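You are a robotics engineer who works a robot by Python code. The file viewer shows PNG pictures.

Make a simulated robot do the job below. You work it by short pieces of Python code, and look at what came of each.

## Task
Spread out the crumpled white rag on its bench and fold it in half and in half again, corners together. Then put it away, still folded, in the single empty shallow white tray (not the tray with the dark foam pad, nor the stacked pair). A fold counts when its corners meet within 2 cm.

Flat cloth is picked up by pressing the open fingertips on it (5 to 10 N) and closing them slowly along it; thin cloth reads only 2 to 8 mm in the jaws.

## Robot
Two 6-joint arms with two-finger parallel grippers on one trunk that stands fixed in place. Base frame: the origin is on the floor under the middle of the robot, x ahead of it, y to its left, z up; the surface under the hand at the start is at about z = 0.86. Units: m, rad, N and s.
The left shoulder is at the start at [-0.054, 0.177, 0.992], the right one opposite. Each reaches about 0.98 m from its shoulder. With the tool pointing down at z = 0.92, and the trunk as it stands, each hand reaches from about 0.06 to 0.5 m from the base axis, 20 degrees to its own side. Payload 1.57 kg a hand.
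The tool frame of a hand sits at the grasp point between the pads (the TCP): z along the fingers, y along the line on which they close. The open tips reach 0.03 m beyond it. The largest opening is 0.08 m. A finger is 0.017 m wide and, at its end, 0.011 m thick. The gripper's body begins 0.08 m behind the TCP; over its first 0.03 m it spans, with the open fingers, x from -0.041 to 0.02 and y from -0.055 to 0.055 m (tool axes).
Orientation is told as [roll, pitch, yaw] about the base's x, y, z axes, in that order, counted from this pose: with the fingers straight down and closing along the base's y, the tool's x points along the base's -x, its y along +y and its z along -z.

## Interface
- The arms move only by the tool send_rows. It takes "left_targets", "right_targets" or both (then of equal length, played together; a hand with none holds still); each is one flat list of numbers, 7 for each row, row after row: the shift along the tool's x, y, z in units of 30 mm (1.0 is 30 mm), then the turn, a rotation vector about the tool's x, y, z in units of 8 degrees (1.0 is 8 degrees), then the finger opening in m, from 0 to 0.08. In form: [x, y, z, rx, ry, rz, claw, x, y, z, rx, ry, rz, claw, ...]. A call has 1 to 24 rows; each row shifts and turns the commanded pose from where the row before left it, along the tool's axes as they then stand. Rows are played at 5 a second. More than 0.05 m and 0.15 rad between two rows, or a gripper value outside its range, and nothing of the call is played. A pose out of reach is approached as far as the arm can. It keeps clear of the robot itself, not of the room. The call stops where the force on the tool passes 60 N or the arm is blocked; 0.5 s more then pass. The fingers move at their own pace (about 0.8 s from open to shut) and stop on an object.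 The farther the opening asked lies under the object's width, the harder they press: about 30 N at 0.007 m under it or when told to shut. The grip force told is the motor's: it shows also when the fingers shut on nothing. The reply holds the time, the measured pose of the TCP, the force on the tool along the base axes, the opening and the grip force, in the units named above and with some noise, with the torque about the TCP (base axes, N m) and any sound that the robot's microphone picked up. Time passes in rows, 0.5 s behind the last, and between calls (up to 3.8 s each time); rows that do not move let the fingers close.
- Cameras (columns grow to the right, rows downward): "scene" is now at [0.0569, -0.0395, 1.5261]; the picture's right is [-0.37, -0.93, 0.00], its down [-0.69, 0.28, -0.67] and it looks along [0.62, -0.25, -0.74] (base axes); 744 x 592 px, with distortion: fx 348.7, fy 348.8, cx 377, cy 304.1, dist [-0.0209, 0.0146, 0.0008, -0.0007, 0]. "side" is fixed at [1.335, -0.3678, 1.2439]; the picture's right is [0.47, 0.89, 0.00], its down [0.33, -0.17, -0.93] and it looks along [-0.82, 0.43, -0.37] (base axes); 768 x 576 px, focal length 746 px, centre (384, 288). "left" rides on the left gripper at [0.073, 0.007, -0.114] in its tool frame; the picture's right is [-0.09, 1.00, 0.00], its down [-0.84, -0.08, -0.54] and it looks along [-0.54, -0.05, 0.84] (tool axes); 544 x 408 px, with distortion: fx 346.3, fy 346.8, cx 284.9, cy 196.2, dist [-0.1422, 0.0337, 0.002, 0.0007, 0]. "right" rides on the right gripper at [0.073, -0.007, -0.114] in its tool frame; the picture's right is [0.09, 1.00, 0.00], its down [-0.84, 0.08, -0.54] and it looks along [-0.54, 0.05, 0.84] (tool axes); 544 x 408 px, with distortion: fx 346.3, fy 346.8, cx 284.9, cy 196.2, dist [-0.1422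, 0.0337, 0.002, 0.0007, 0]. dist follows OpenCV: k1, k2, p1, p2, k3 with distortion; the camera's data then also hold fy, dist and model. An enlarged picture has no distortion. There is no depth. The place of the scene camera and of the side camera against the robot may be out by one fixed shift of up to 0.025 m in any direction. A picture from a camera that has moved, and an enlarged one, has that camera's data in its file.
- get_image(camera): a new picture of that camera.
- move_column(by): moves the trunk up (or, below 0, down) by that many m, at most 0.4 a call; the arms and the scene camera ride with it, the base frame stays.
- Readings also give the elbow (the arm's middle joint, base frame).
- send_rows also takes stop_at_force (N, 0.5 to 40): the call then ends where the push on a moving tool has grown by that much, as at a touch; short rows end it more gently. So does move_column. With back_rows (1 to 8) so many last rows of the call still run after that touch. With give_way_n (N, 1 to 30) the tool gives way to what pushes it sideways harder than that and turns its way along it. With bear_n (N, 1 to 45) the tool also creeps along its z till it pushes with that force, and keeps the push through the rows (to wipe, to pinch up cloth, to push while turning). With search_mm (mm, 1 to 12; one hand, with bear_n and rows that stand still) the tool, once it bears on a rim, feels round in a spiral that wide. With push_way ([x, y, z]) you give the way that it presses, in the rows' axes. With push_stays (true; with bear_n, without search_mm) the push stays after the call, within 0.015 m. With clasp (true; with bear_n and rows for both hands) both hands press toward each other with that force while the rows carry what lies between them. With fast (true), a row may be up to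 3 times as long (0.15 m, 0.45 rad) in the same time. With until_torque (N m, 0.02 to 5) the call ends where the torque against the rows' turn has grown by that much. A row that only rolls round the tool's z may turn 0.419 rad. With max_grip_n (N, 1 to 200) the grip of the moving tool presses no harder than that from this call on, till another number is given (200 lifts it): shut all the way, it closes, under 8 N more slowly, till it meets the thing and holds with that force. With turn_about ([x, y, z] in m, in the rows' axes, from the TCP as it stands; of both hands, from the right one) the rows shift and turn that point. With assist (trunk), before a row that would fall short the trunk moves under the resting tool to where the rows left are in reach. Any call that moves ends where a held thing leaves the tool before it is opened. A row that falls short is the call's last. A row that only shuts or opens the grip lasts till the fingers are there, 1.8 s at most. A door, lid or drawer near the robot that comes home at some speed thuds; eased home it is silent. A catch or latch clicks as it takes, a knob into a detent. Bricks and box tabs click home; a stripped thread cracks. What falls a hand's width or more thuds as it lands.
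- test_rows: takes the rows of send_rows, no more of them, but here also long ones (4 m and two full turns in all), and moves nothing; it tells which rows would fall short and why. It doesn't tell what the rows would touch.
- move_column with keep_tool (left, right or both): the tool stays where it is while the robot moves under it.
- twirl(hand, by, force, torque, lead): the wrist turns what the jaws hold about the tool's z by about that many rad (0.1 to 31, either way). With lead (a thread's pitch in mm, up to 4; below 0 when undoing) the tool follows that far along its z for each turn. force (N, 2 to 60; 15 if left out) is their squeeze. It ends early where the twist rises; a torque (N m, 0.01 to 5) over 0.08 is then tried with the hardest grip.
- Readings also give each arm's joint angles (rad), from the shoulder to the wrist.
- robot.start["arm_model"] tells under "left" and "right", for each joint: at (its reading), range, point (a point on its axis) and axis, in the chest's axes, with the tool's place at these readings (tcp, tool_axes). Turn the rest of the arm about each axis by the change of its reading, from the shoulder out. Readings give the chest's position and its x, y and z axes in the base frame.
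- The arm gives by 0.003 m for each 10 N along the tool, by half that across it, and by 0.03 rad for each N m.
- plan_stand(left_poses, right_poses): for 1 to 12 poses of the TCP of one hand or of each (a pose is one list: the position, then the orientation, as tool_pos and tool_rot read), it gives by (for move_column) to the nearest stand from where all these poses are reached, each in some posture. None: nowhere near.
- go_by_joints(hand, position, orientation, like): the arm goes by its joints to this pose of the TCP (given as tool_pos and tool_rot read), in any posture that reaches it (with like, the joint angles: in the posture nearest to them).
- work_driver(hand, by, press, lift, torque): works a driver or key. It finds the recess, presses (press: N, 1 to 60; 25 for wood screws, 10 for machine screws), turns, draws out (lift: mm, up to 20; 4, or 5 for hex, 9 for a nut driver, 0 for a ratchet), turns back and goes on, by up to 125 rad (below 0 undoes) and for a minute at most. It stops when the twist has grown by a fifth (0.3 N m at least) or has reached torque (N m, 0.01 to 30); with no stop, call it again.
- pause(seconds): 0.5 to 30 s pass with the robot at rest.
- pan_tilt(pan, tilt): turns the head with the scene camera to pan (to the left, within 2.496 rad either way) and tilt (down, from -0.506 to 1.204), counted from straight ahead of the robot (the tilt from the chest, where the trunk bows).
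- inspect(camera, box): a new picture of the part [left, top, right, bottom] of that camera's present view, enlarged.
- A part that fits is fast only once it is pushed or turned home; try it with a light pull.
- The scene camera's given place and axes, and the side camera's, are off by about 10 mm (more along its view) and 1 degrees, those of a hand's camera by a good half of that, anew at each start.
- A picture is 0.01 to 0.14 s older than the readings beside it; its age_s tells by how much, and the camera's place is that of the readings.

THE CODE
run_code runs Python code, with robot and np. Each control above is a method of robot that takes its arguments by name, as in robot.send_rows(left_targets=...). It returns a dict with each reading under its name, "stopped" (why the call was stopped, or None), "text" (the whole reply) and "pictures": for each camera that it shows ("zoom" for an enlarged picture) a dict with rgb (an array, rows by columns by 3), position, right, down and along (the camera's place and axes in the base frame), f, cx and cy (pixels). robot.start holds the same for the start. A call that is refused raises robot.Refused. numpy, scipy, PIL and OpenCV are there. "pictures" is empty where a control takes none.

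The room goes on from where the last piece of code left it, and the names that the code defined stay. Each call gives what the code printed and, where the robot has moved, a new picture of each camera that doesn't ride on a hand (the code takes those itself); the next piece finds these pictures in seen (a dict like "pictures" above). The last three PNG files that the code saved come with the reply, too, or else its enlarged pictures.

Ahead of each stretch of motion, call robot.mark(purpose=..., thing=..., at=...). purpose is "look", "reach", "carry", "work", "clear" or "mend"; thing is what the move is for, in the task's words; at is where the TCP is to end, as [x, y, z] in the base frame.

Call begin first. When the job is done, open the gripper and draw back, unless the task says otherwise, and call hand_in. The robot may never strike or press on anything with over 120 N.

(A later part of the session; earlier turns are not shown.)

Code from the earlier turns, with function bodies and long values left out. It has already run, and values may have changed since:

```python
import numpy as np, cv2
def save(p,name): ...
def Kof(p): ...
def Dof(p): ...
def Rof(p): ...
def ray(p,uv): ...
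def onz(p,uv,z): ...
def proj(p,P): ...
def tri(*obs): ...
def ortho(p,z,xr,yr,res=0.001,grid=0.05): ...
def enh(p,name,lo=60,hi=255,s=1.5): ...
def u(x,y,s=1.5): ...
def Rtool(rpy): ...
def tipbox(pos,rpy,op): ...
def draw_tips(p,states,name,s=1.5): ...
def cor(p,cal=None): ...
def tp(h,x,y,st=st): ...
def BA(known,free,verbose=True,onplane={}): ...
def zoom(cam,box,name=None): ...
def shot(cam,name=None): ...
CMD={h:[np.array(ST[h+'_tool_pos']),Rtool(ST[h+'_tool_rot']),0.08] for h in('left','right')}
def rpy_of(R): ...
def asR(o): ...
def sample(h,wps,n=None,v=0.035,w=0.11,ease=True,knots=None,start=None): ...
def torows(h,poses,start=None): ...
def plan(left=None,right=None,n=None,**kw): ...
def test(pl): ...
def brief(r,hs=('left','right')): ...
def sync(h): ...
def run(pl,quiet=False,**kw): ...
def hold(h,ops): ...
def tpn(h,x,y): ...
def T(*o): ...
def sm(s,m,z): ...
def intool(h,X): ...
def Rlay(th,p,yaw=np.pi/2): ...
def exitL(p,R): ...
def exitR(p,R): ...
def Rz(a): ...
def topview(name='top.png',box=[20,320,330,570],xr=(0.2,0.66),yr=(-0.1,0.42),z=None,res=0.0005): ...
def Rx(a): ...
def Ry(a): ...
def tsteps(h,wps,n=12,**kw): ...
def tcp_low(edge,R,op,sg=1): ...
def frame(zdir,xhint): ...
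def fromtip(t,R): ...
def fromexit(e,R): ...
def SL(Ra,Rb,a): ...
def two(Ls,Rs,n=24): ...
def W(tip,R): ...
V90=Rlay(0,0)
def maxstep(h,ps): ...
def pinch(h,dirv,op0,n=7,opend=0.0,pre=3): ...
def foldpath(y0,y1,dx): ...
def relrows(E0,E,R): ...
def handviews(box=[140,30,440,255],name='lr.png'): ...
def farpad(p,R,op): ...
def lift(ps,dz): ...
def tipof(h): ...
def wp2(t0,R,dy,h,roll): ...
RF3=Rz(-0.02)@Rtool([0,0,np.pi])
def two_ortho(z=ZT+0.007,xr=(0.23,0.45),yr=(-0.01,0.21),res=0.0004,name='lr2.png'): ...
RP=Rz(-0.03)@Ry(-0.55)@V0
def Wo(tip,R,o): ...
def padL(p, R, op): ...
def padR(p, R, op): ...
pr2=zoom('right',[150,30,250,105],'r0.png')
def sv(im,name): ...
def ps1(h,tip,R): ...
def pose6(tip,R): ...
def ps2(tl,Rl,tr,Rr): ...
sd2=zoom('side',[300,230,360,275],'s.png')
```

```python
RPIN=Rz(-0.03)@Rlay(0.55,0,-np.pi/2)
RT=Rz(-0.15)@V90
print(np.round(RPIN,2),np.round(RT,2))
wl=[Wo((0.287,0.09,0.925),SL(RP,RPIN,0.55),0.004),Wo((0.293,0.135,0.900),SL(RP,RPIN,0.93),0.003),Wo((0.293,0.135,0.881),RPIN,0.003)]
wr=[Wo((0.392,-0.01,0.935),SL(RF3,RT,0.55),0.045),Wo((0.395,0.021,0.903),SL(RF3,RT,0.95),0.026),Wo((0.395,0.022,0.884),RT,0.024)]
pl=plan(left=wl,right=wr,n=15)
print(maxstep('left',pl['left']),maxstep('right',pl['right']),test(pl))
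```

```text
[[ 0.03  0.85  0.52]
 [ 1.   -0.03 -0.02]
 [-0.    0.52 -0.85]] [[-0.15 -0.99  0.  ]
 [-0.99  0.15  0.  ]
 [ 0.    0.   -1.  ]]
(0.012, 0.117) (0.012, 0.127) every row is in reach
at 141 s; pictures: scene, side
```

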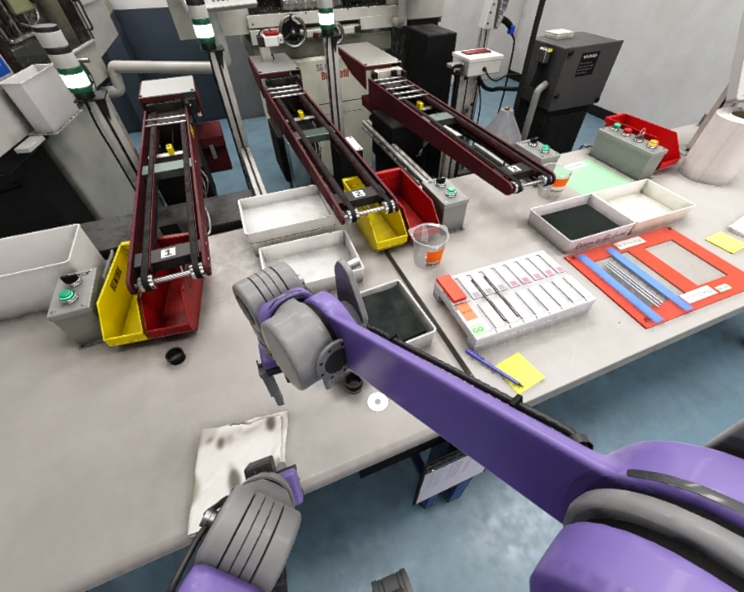

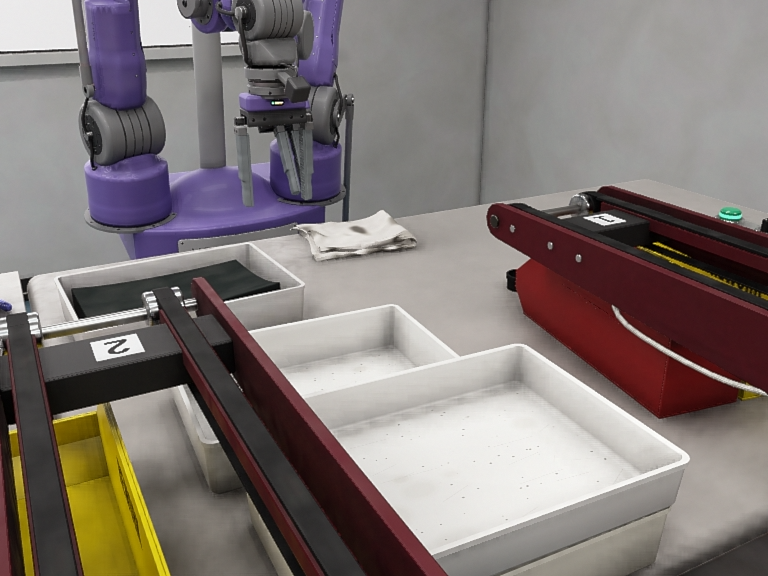

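```python
robot.mark(purpose='mend',thing='top half of the white rag (square it on the lower half)',at=[float(v) for v in pl['right'][-1][0]])
r=run(pl)
pa=zoom('right',[190,70,370,205],'r0.png'); enh(pa,'r.png',30,240,2)
pb=shot('left','l.png')
sb=topview('top.png',box=[160,390,330,550],xr=(0.22,0.46),yr=(-0.03,0.21),res=0.0003)
```

```text
t 144.8 stopped None
  left [0.2783, 0.1361, 0.905] [0.551, 0.0, -1.597] F [-0.4, -0.5, -0.2] open 0.0037 grip 0.2
  right [0.3949, 0.0231, 0.9117] [0.0, 0.004, 1.422] F [-0.2, -0.5, 0.4] open 0.0236 grip 0.1
at 145 s; pictures: scene, side, r.png, l.png, top.png
```

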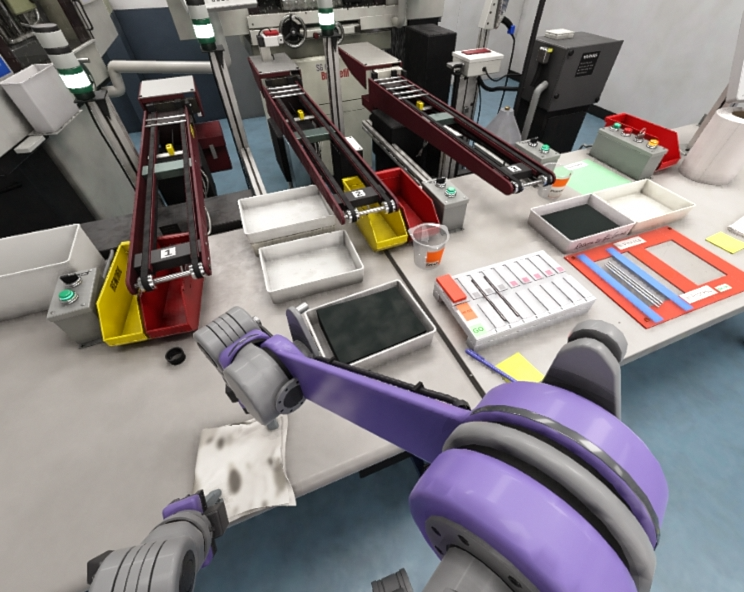

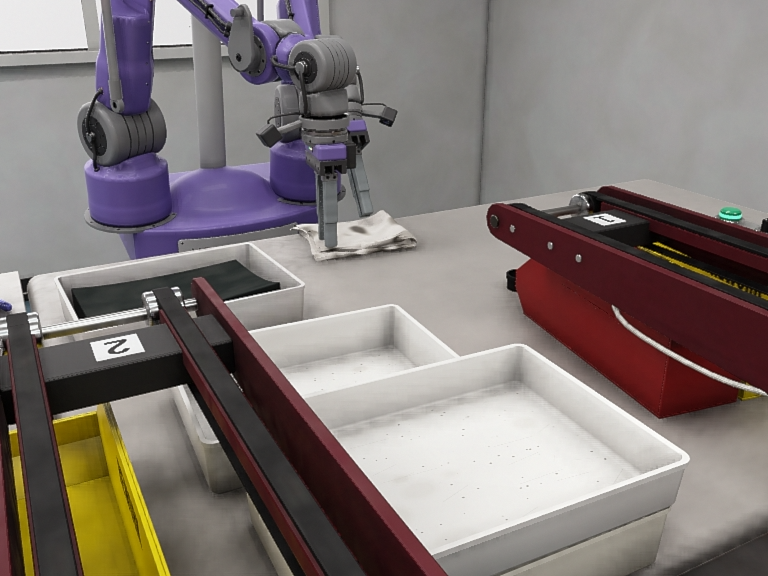

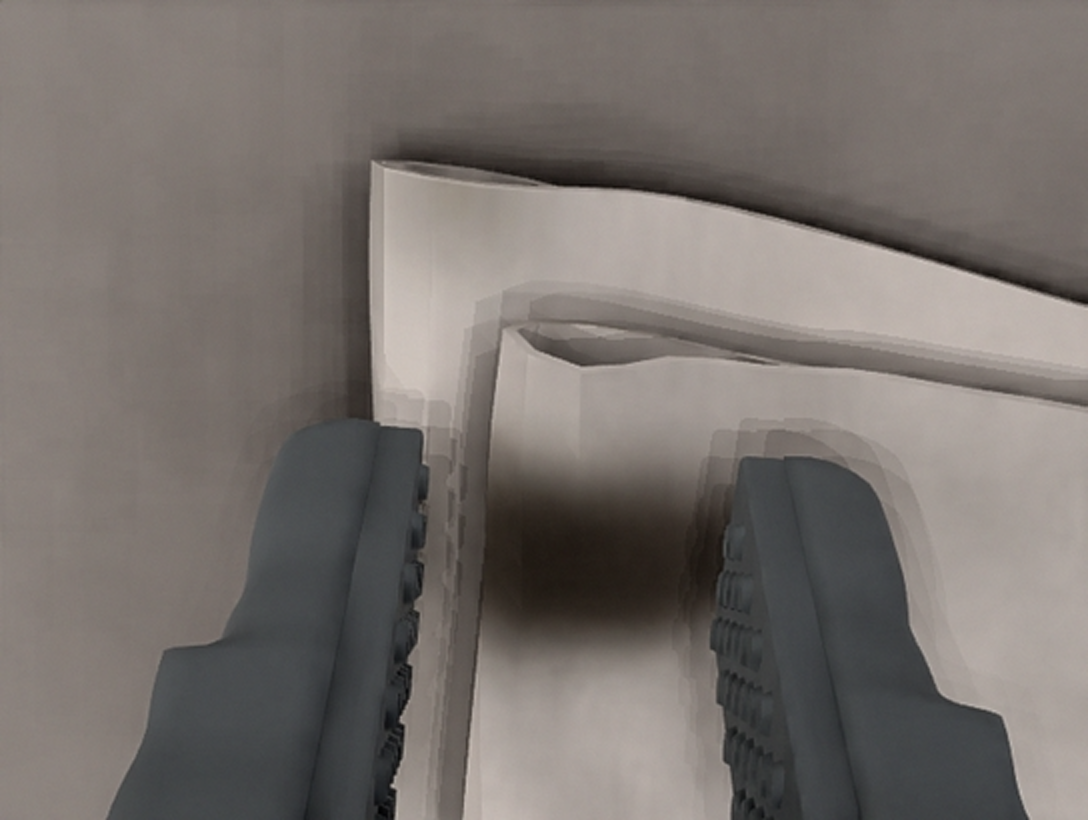

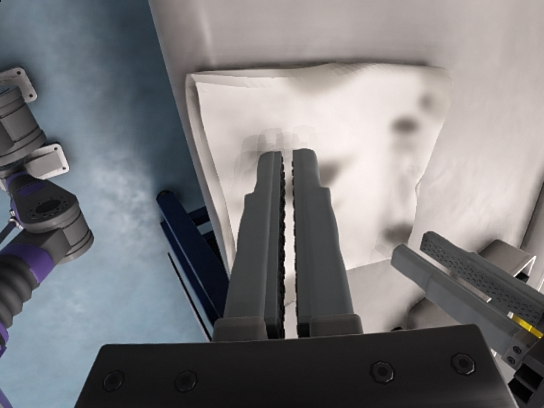

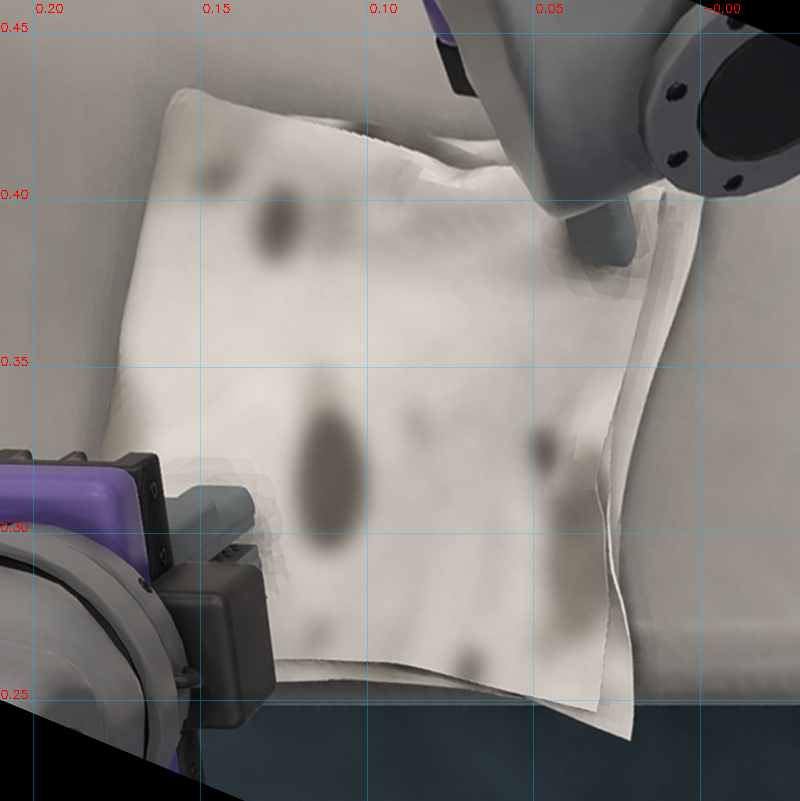

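```python
pw=[float(v) for v in RPIN.T@np.array([0,0,-1.])]
p0=CMD['left'][0].copy()
ls=[(p0+np.array([0,0,-0.003]),RPIN,0.003),(p0+np.array([0,0,-0.006]),RPIN,0.003)]
ls+= [ls[-1]]*5
r=run({'left':ls},bear_n=6,push_way=pw,push_stays=True); print(r['text'][:600])
pl=plan(right=[Wo((0.3945,0.0215,0.8727),RT,0.024)],n=3)
r=run(pl); brief(r)
pa=zoom('right',[190,70,370,205],'r0.png'); enh(pa,'r.png',30,240,2)
sd=zoom('side',[290,215,370,275],'s.png')
```

```text
t 146.4 stopped None
  left [0.277, 0.1375, 0.8939] [0.553, 0.0, -1.597] F [-0.3, -0.2, 6.2] open 0.0032 grip 0.1
clock: 146.4
left_tool_pos: [0.277, 0.1375, 0.8939]
left_tool_rot: [0.553, 0.0, -1.597]
left_contact_force: [-0.3, -0.2, 6.2]
left_mean force: [-0.16, 0.42, 4.58]
left_still pressing with: 6
left_wrist_torque: [0.0, -0.02, 0.01]
left_opening: 0.0032
left_gripper_force: 0.1
left_joint angles: [-0.18, -0.449, 0.0, 2.213, -0.131, 0.885, -1.372]
left_elbow: [-0.1551, 0.2022, 1.3166]
right_tool_pos: [0.3946, 0.0231, 0.9118]
right_tool_rot: [0.0, 0.004, 1.423]
right_contact_force: [-0.1, -0.7, -0.3]
right_mean force: [0.01, 0.07, 0.0]
right_wrist_torque: [-0.01, 0.04, 0.0]
right_opening: 0.0236
righ
t 147.5 stopped None
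  right [0.3941, 0.0246, 0.9006] [0.0, 0.004, 1.423] F [-0.6, 1.3, -0.1] open 0.0236 grip 0.1
t 147.5 stopped None
  left [0.277, 0.1375, 0.8939] [0.553, 0.0, -1.597] F [0.6, -0.6, 6.4] open 0.0032 grip 0.1
  right [0.3941, 0.0246, 0.9006] [0.0, 0.004, 1.423] F [-0.6, 1.3, -0.1] open 0.0236 grip 0.1
at 147 s; pictures: scene, side, r0.png, r.png, s.png
```

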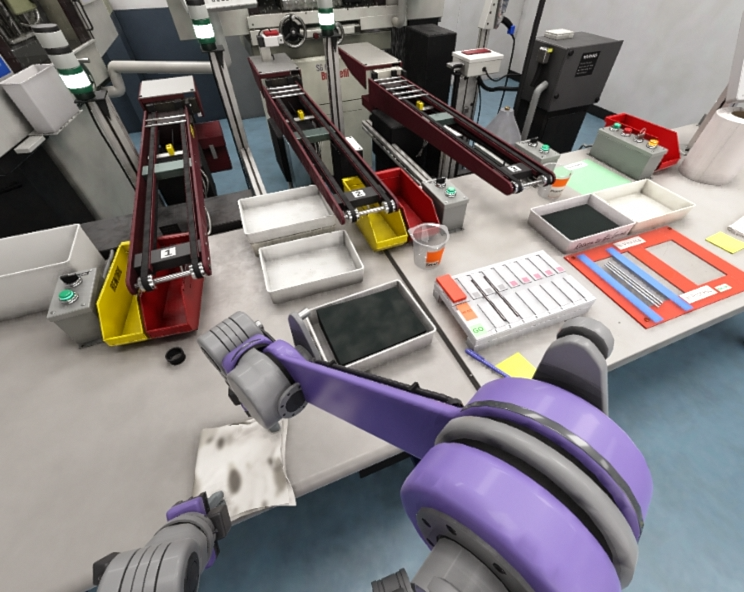

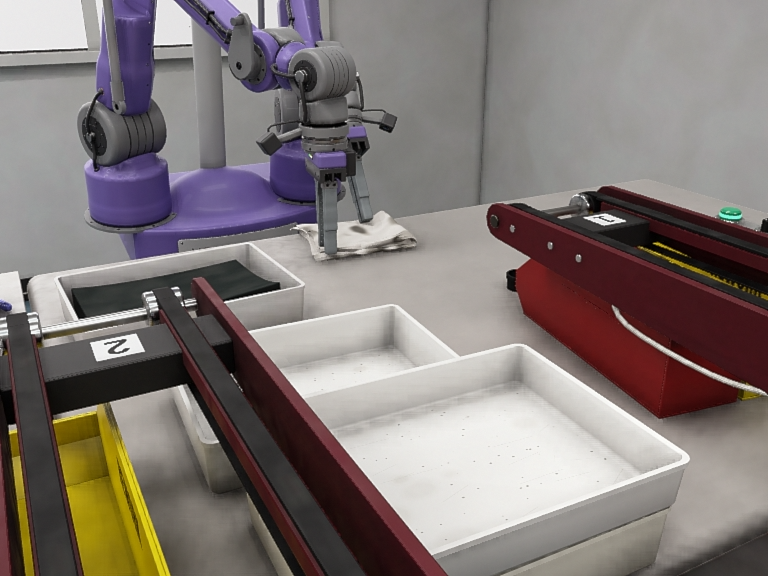

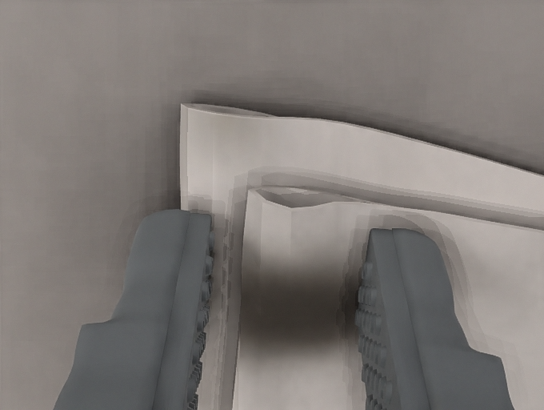

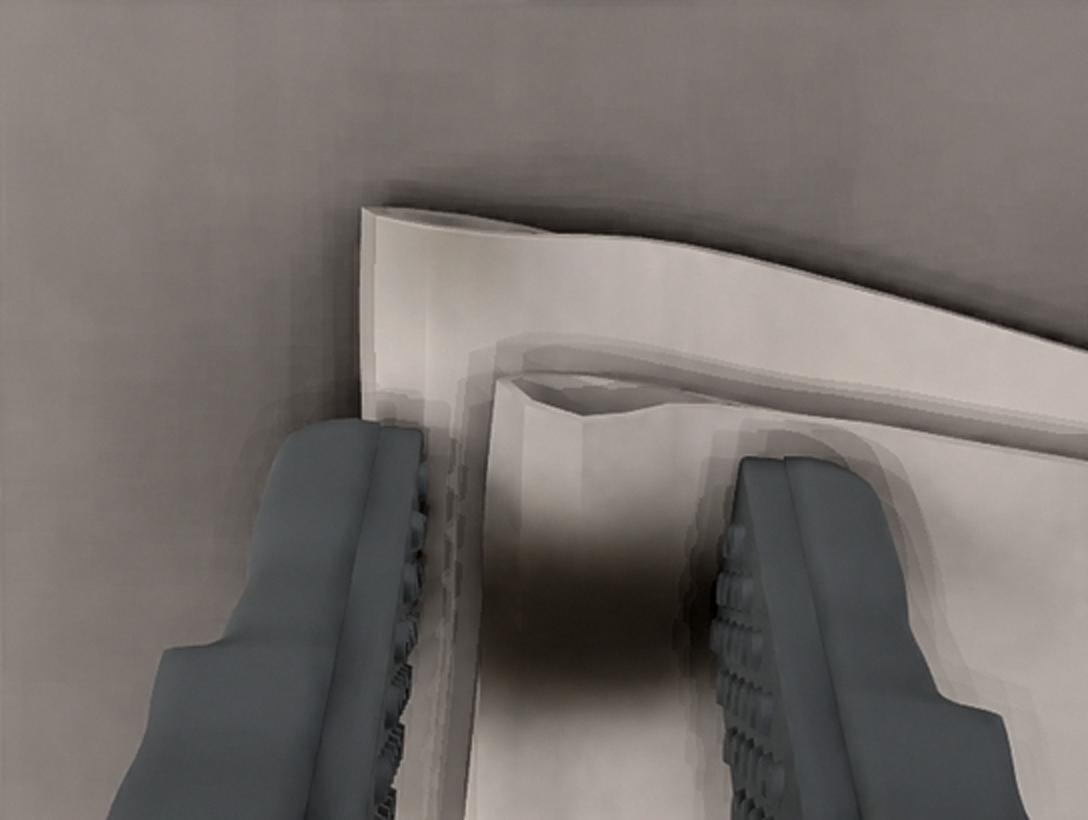

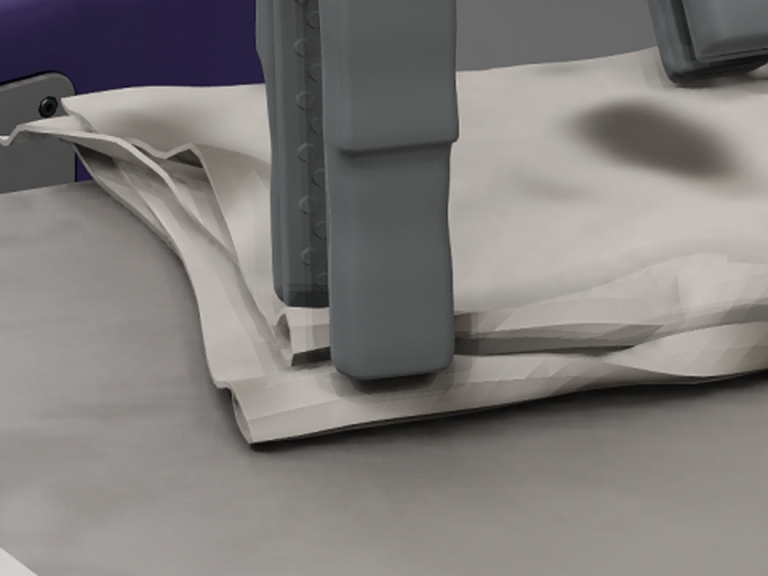

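```python
r=run({'right':hold('right',[0.018,0.012,0.006,0.0,0.0])})
pa=zoom('right',[190,70,370,205],'r0.png'); enh(pa,'r.png',30,240,2)
sd=zoom('side',[290,215,370,275],'s.png')
```

```text
t 149.2 stopped None
  right [0.3932, 0.0223, 0.9014] [-0.001, 0.004, 1.422] F [0.5, -0.3, -0.1] open 0.0021 grip 29.9
at 149 s; pictures: scene, side, r0.png, r.png, s.png
```

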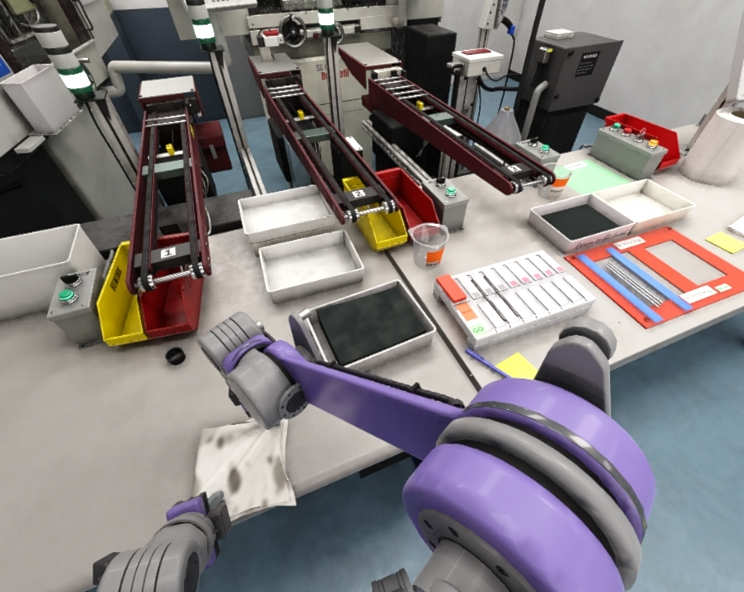

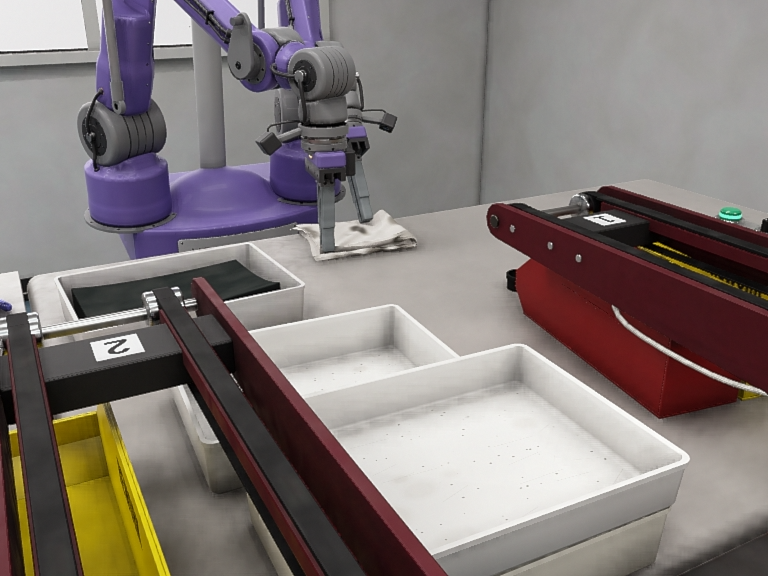

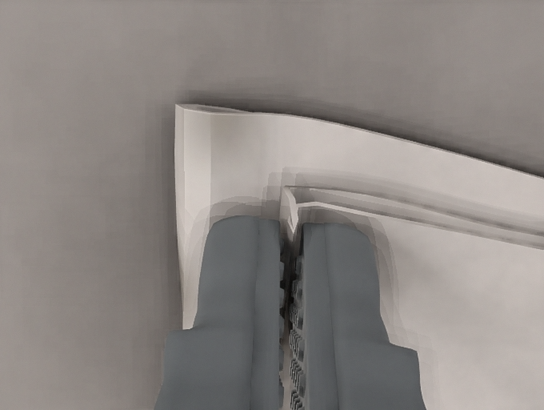

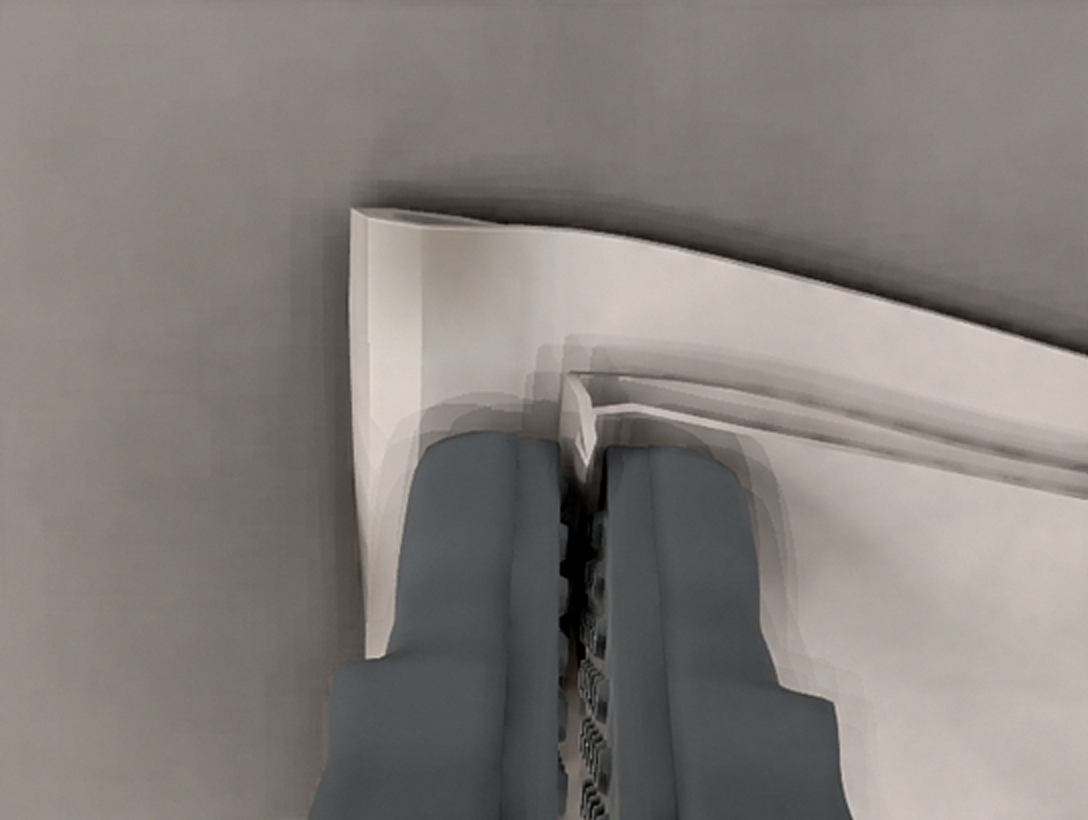

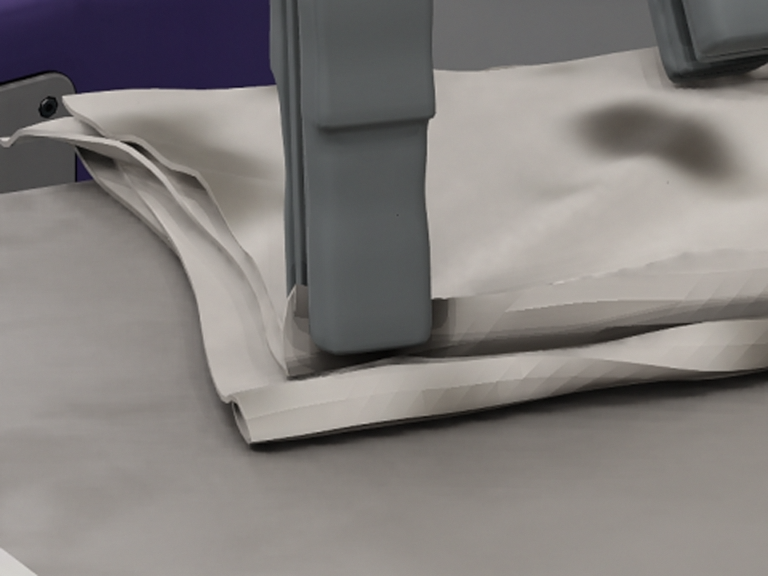

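```python
g0=CMD['right'][0].copy()
pl=plan(right=[(g0+np.array([0.002,0.001,0.012]),RT,0.0),(g0+np.array([0.014,-0.004,0.022]),RT,0.0)],n=5)
pl['right']+= [pl['right'][-1]]*2
r=run(pl); print(r.get('right_mean force'),r.get('left_mean force'),r['left_tool_pos'])
pa=zoom('right',[150,40,410,235],'r0.png'); enh(pa,'r.png',30,240,2)
sd=zoom('side',[280,195,430,290],'s.png')
sb=topview('top.png',box=[160,390,330,550],xr=(0.22,0.46),yr=(-0.03,0.21),res=0.0003)
```

```text
t 150.7 stopped None
  right [0.4083, 0.0184, 0.9235] [0.0, 0.002, 1.422] F [-0.8, 1.7, 0.2] open 0.0021 grip 29.7
[-1.25, 1.38, -0.23] [0.26, -0.4, 6.09] [0.2773, 0.1373, 0.8939]
at 151 s; pictures: scene, side, r.png, s.png, top.png
```

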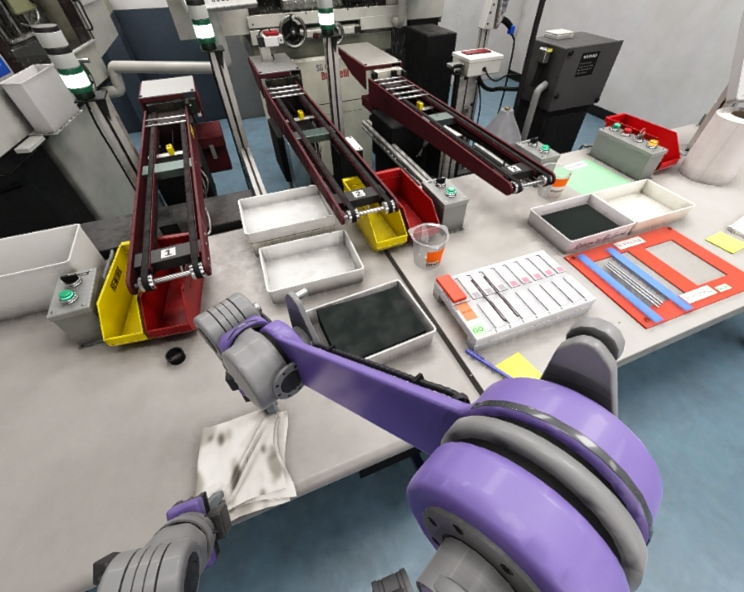

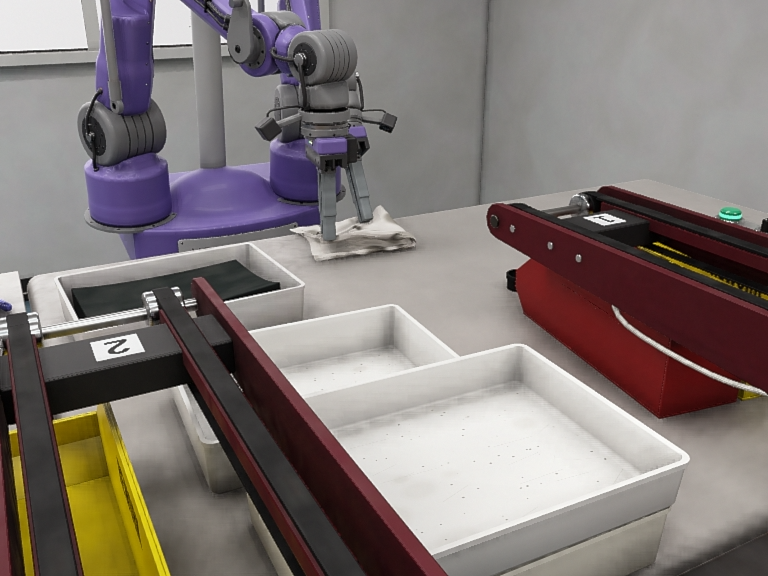

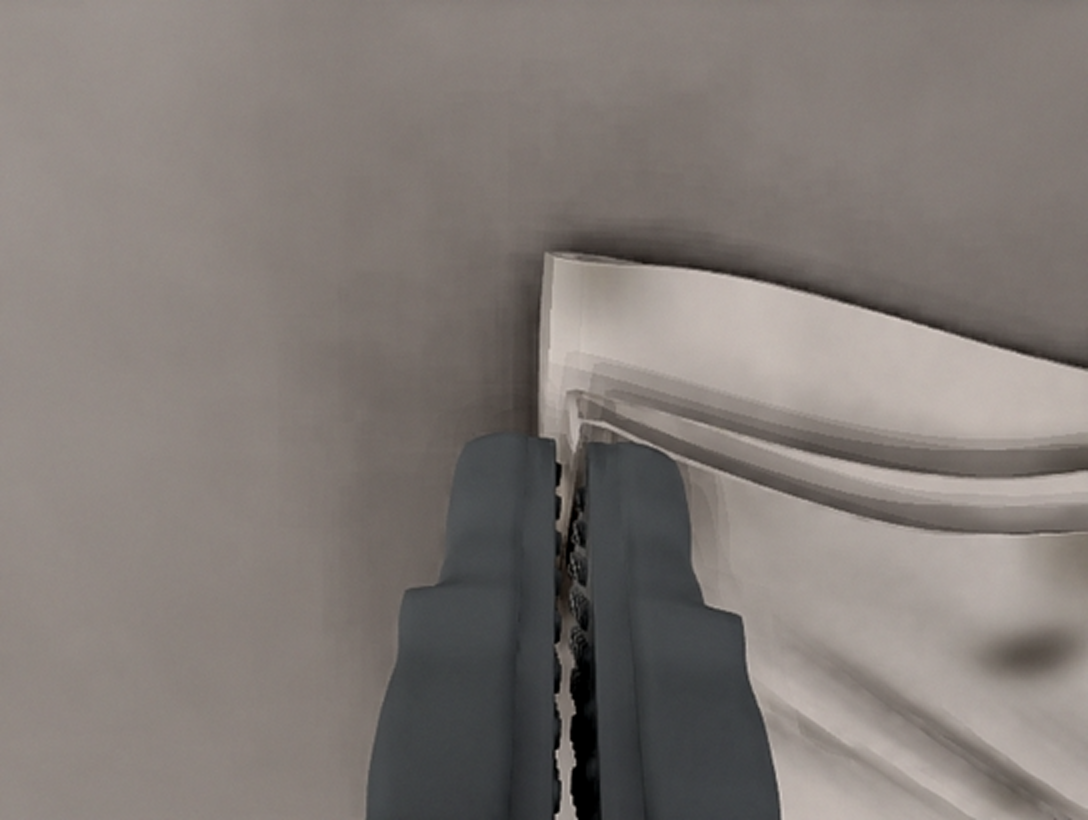

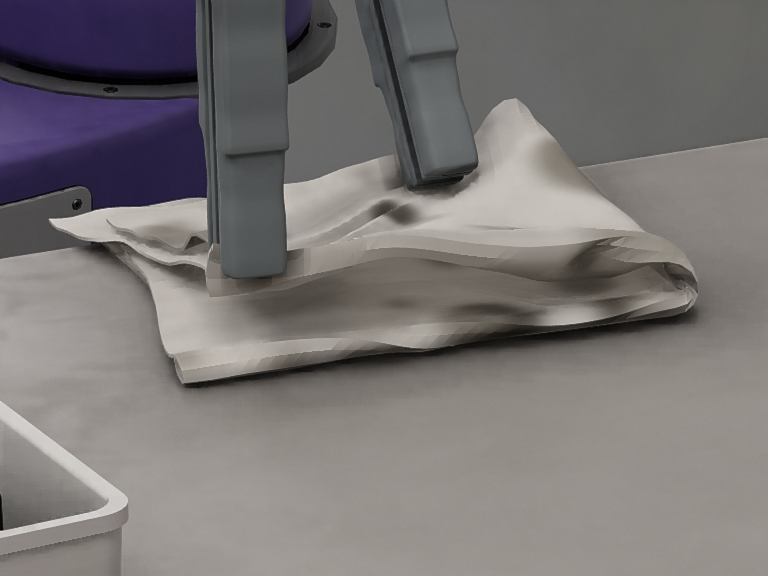

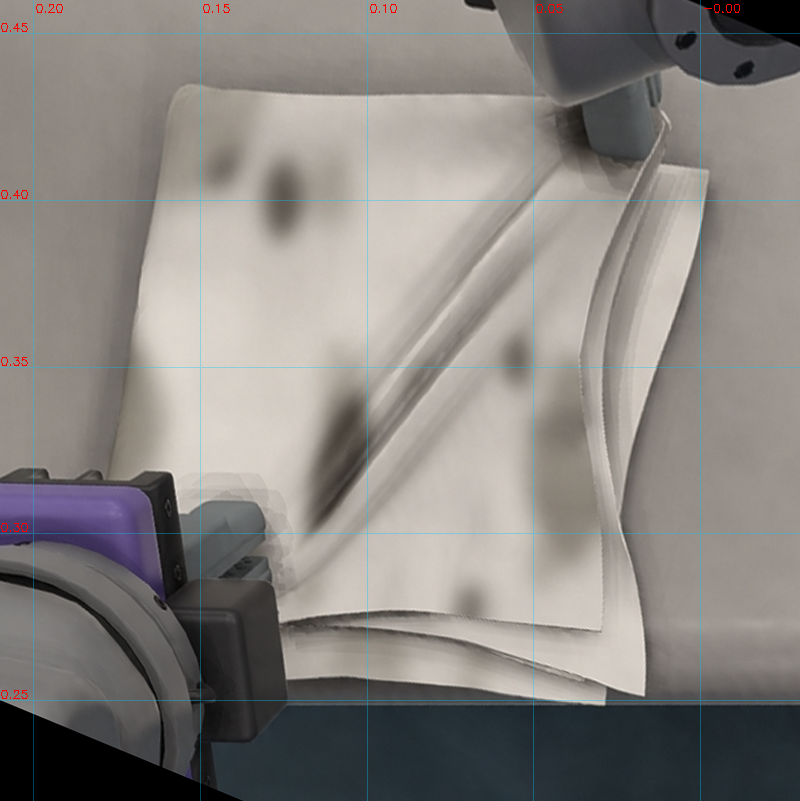

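```python
pl=plan(right=[(g0+np.array([0.005,0.001,0.016]),RT,0.0),(g0+np.array([0.004,0.002,0.002]),RT,0.0)],n=5)
pl['right']+= [pl['right'][-1]]*2
r=run(pl); print(r.get('right_mean force'),r.get('left_mean force'),r['left_tool_pos'])
pa=zoom('right',[150,40,410,235],'r0.png'); enh(pa,'r.png',30,240,2)
sd=zoom('side',[280,195,430,290],'s.png')
sb=topview('top.png',box=[160,390,330,550],xr=(0.22,0.46),yr=(-0.03,0.21),res=0.0003)
```

```text
t 152.2 stopped None
  right [0.3998, 0.0236, 0.903] [-0.001, 0.004, 1.422] F [-0.1, 0.1, -0.2] open 0.0022 grip 30.1
[0.2, 0.1, 0.11] [0.15, -0.13, 6.01] [0.2771, 0.1374, 0.8939]
at 152 s; pictures: scene, side, r.png, s.png, top.png
```

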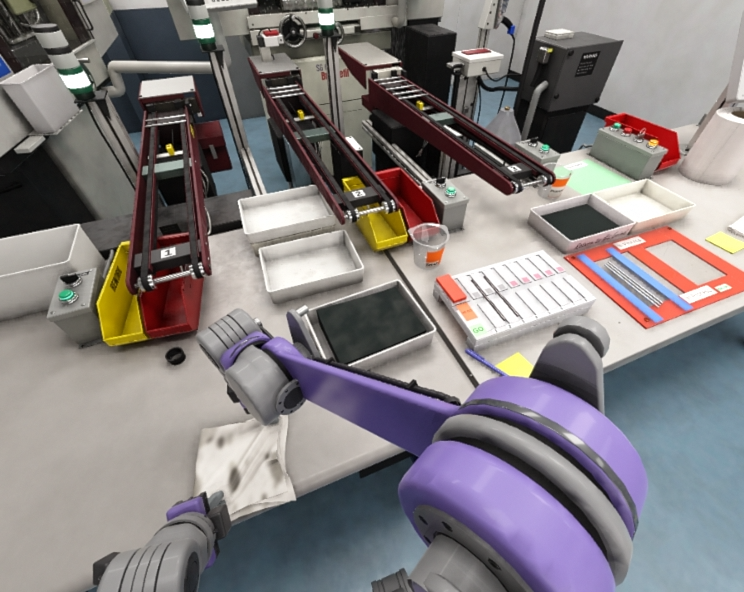

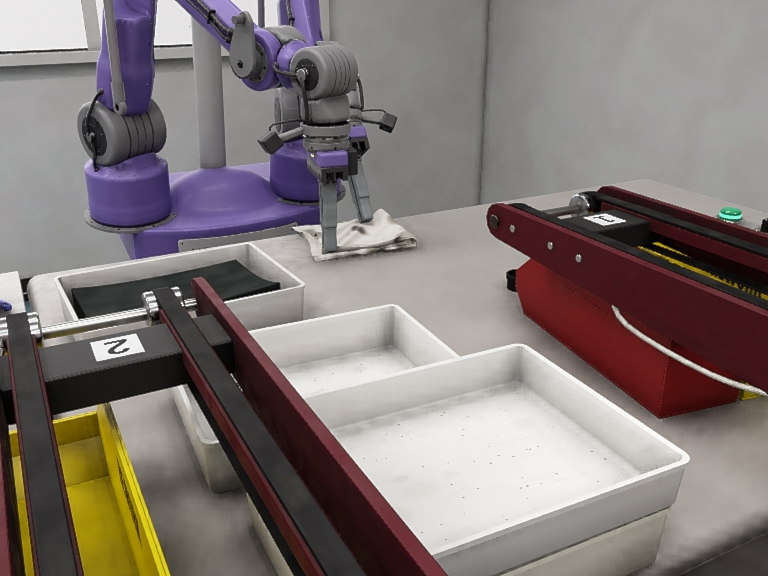

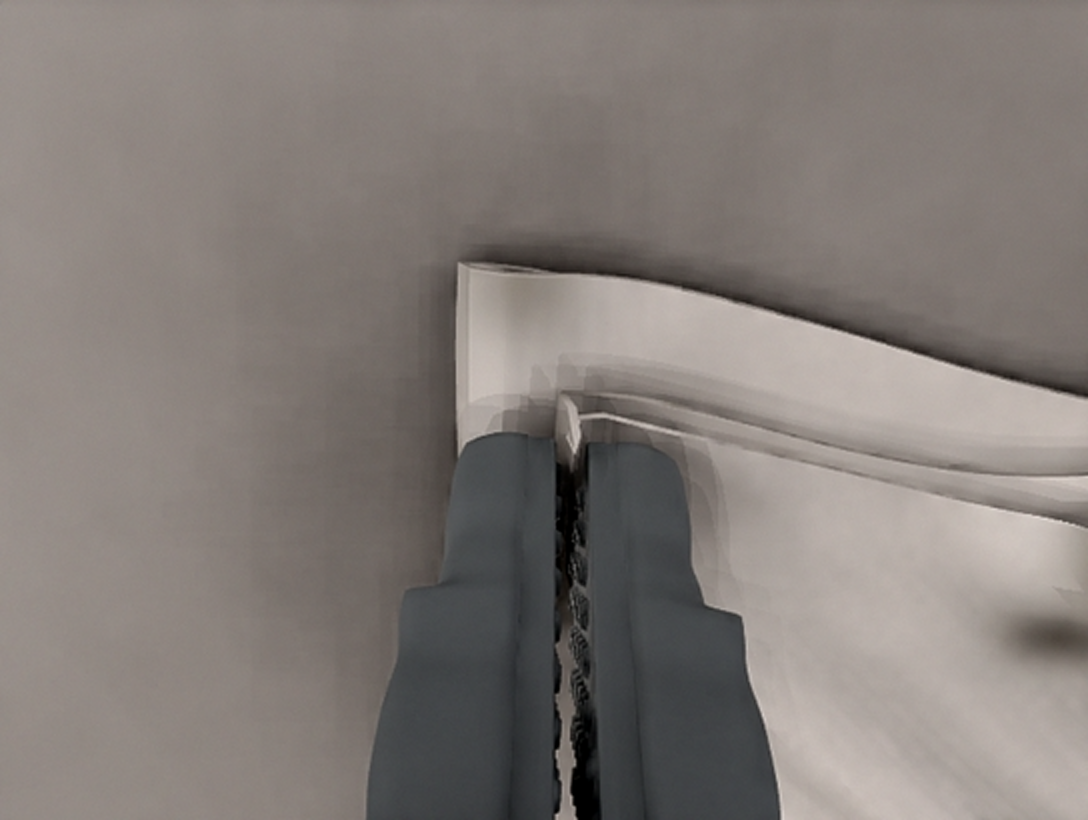

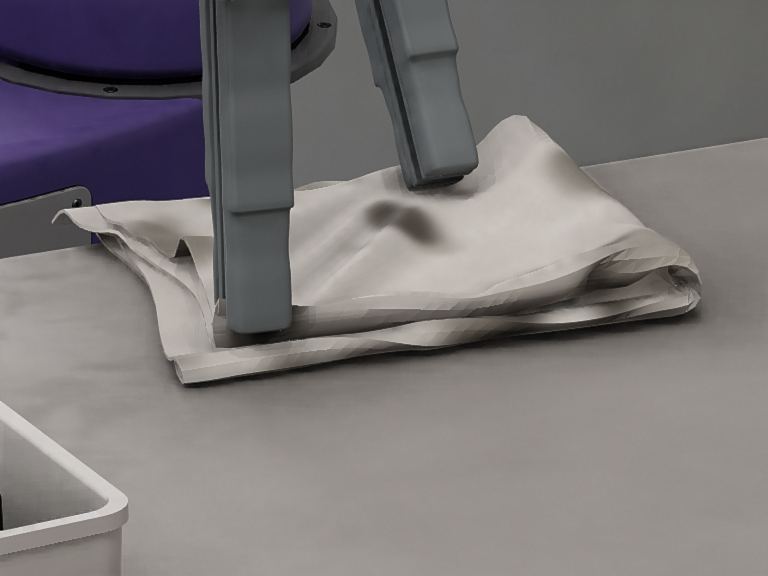

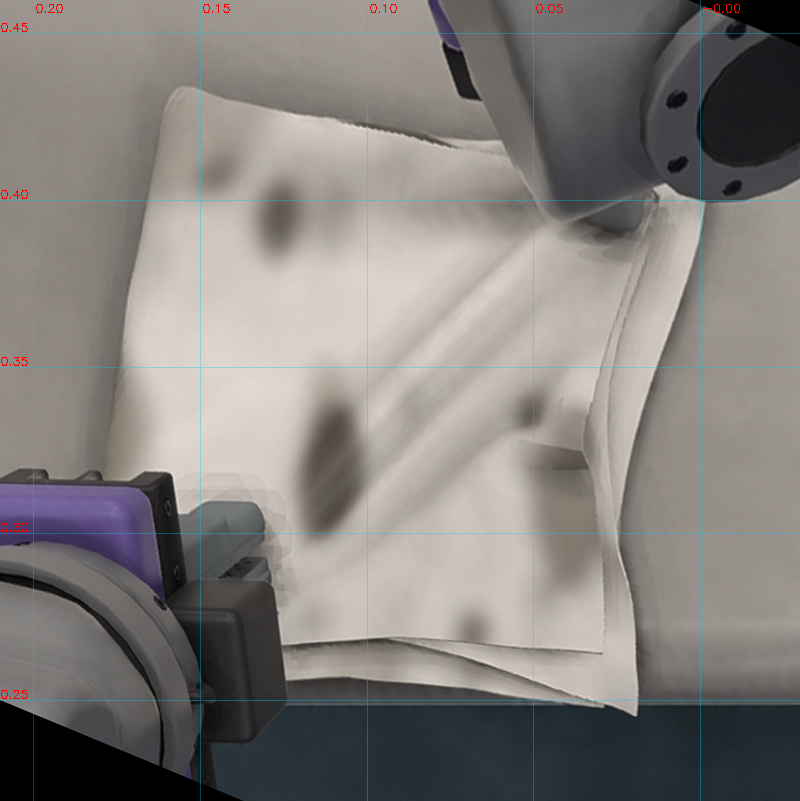

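```python
r=run({'right':hold('right',[0.008,0.016,0.024,0.024])})
pa=zoom('right',[150,40,410,235],'r0.png'); enh(pa,'r.png',30,240,2)
sd=zoom('side',[280,195,430,290],'s.png')
sb=topview('top.png',box=[160,390,330,550],xr=(0.22,0.46),yr=(-0.03,0.21),res=0.0003)
```

```text
t 154.0 stopped None
  right [0.3989, 0.0221, 0.9037] [-0.001, 0.004, 1.422] F [0.4, 0.5, 0.7] open 0.0238 grip 0.1
at 154 s; pictures: scene, side, r.png, s.png, top.png
```

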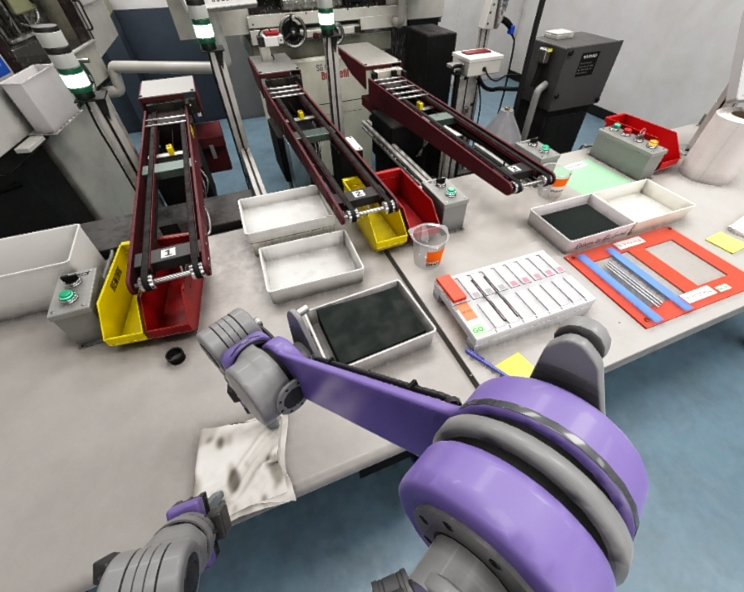

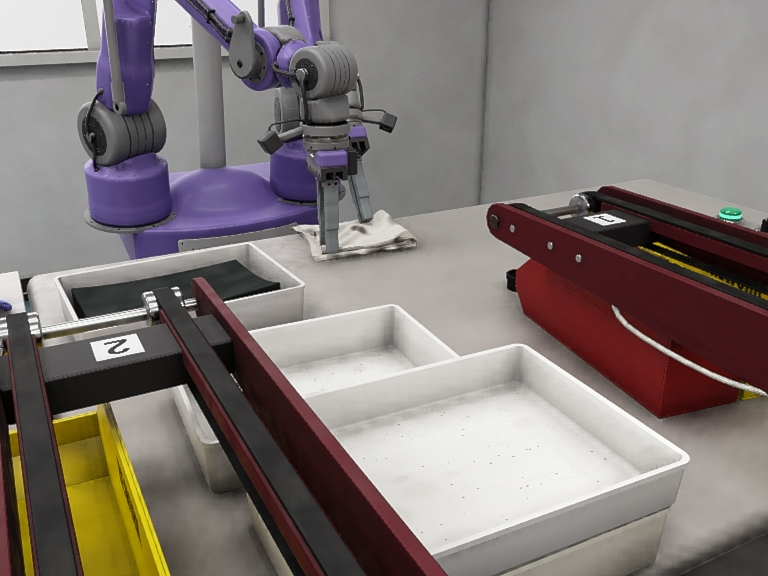

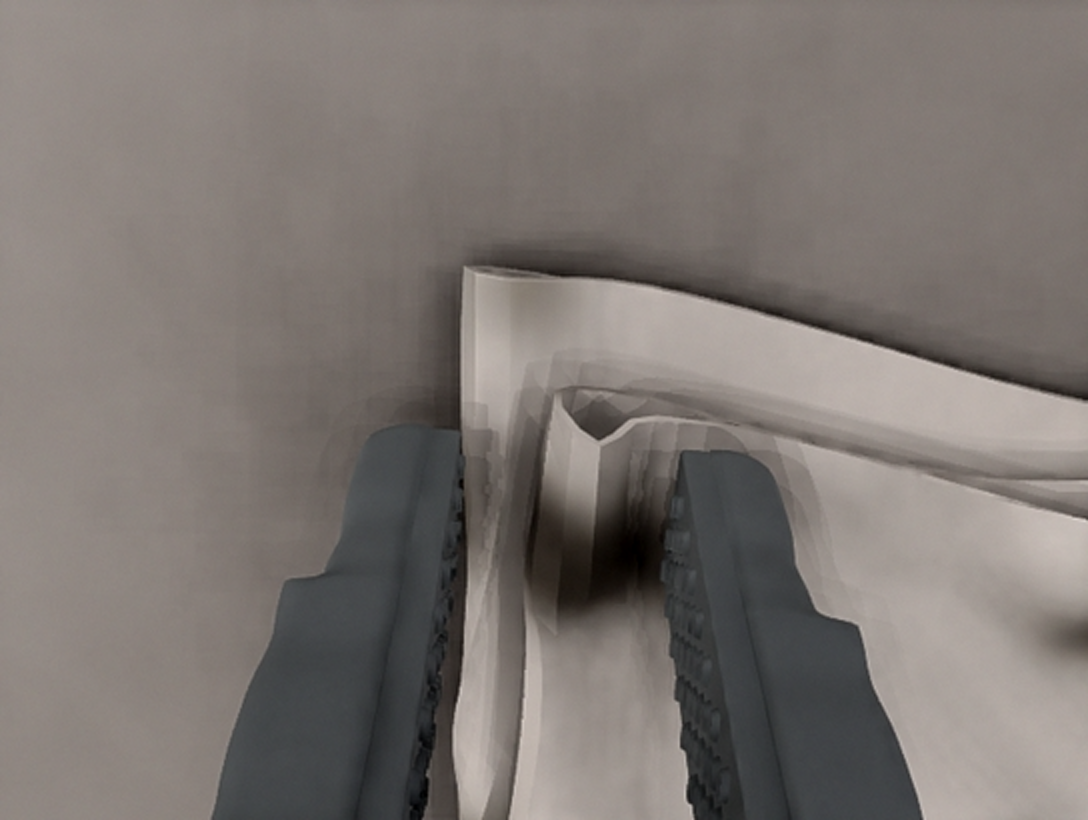

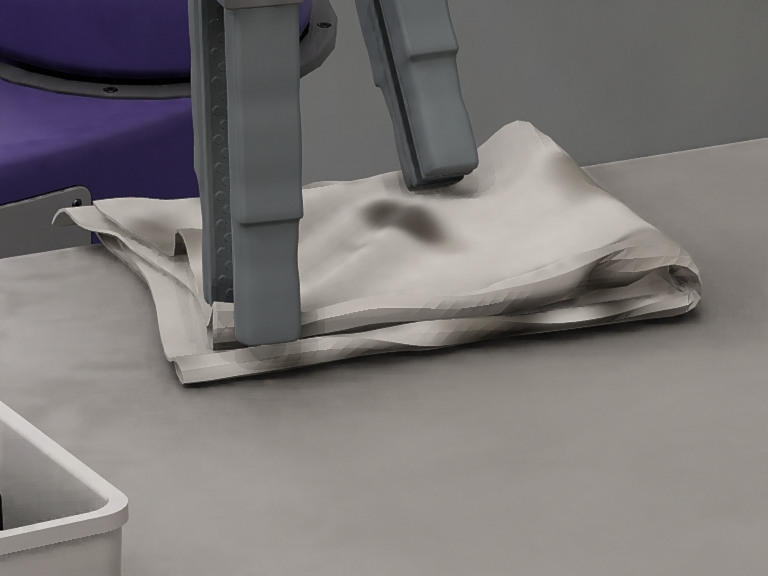

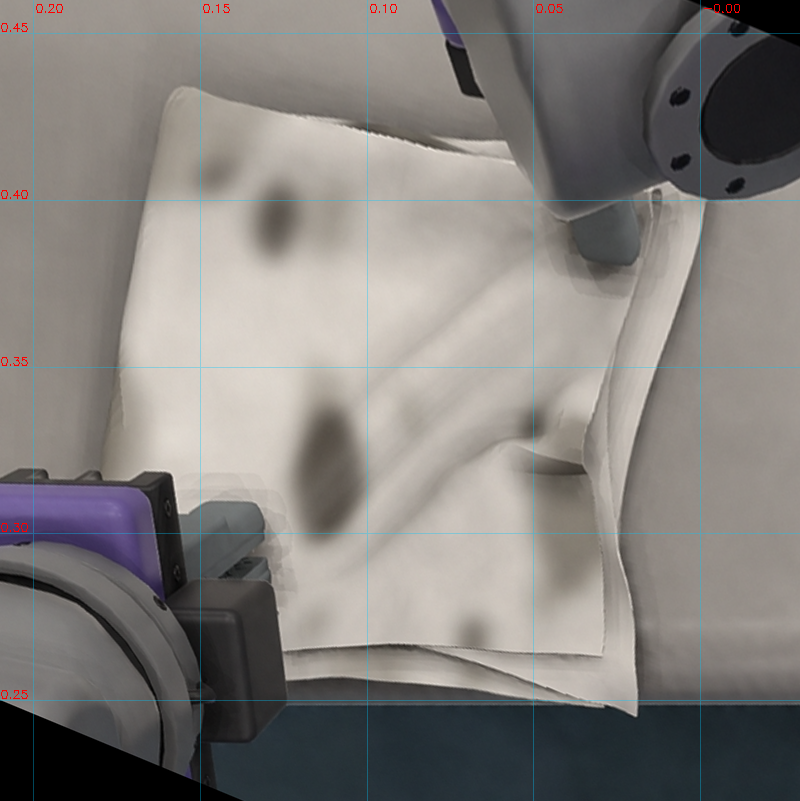

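```python
pb=shot('left','l1.png')
pc=zoom('left',[165,50,305,155],'l0.png'); enh(pc,'l.png',20,240,2)
sd=zoom('side',[350,195,425,255],'s.png')
```

```text
at 154 s; pictures: l0.png, l.png, s.png
```

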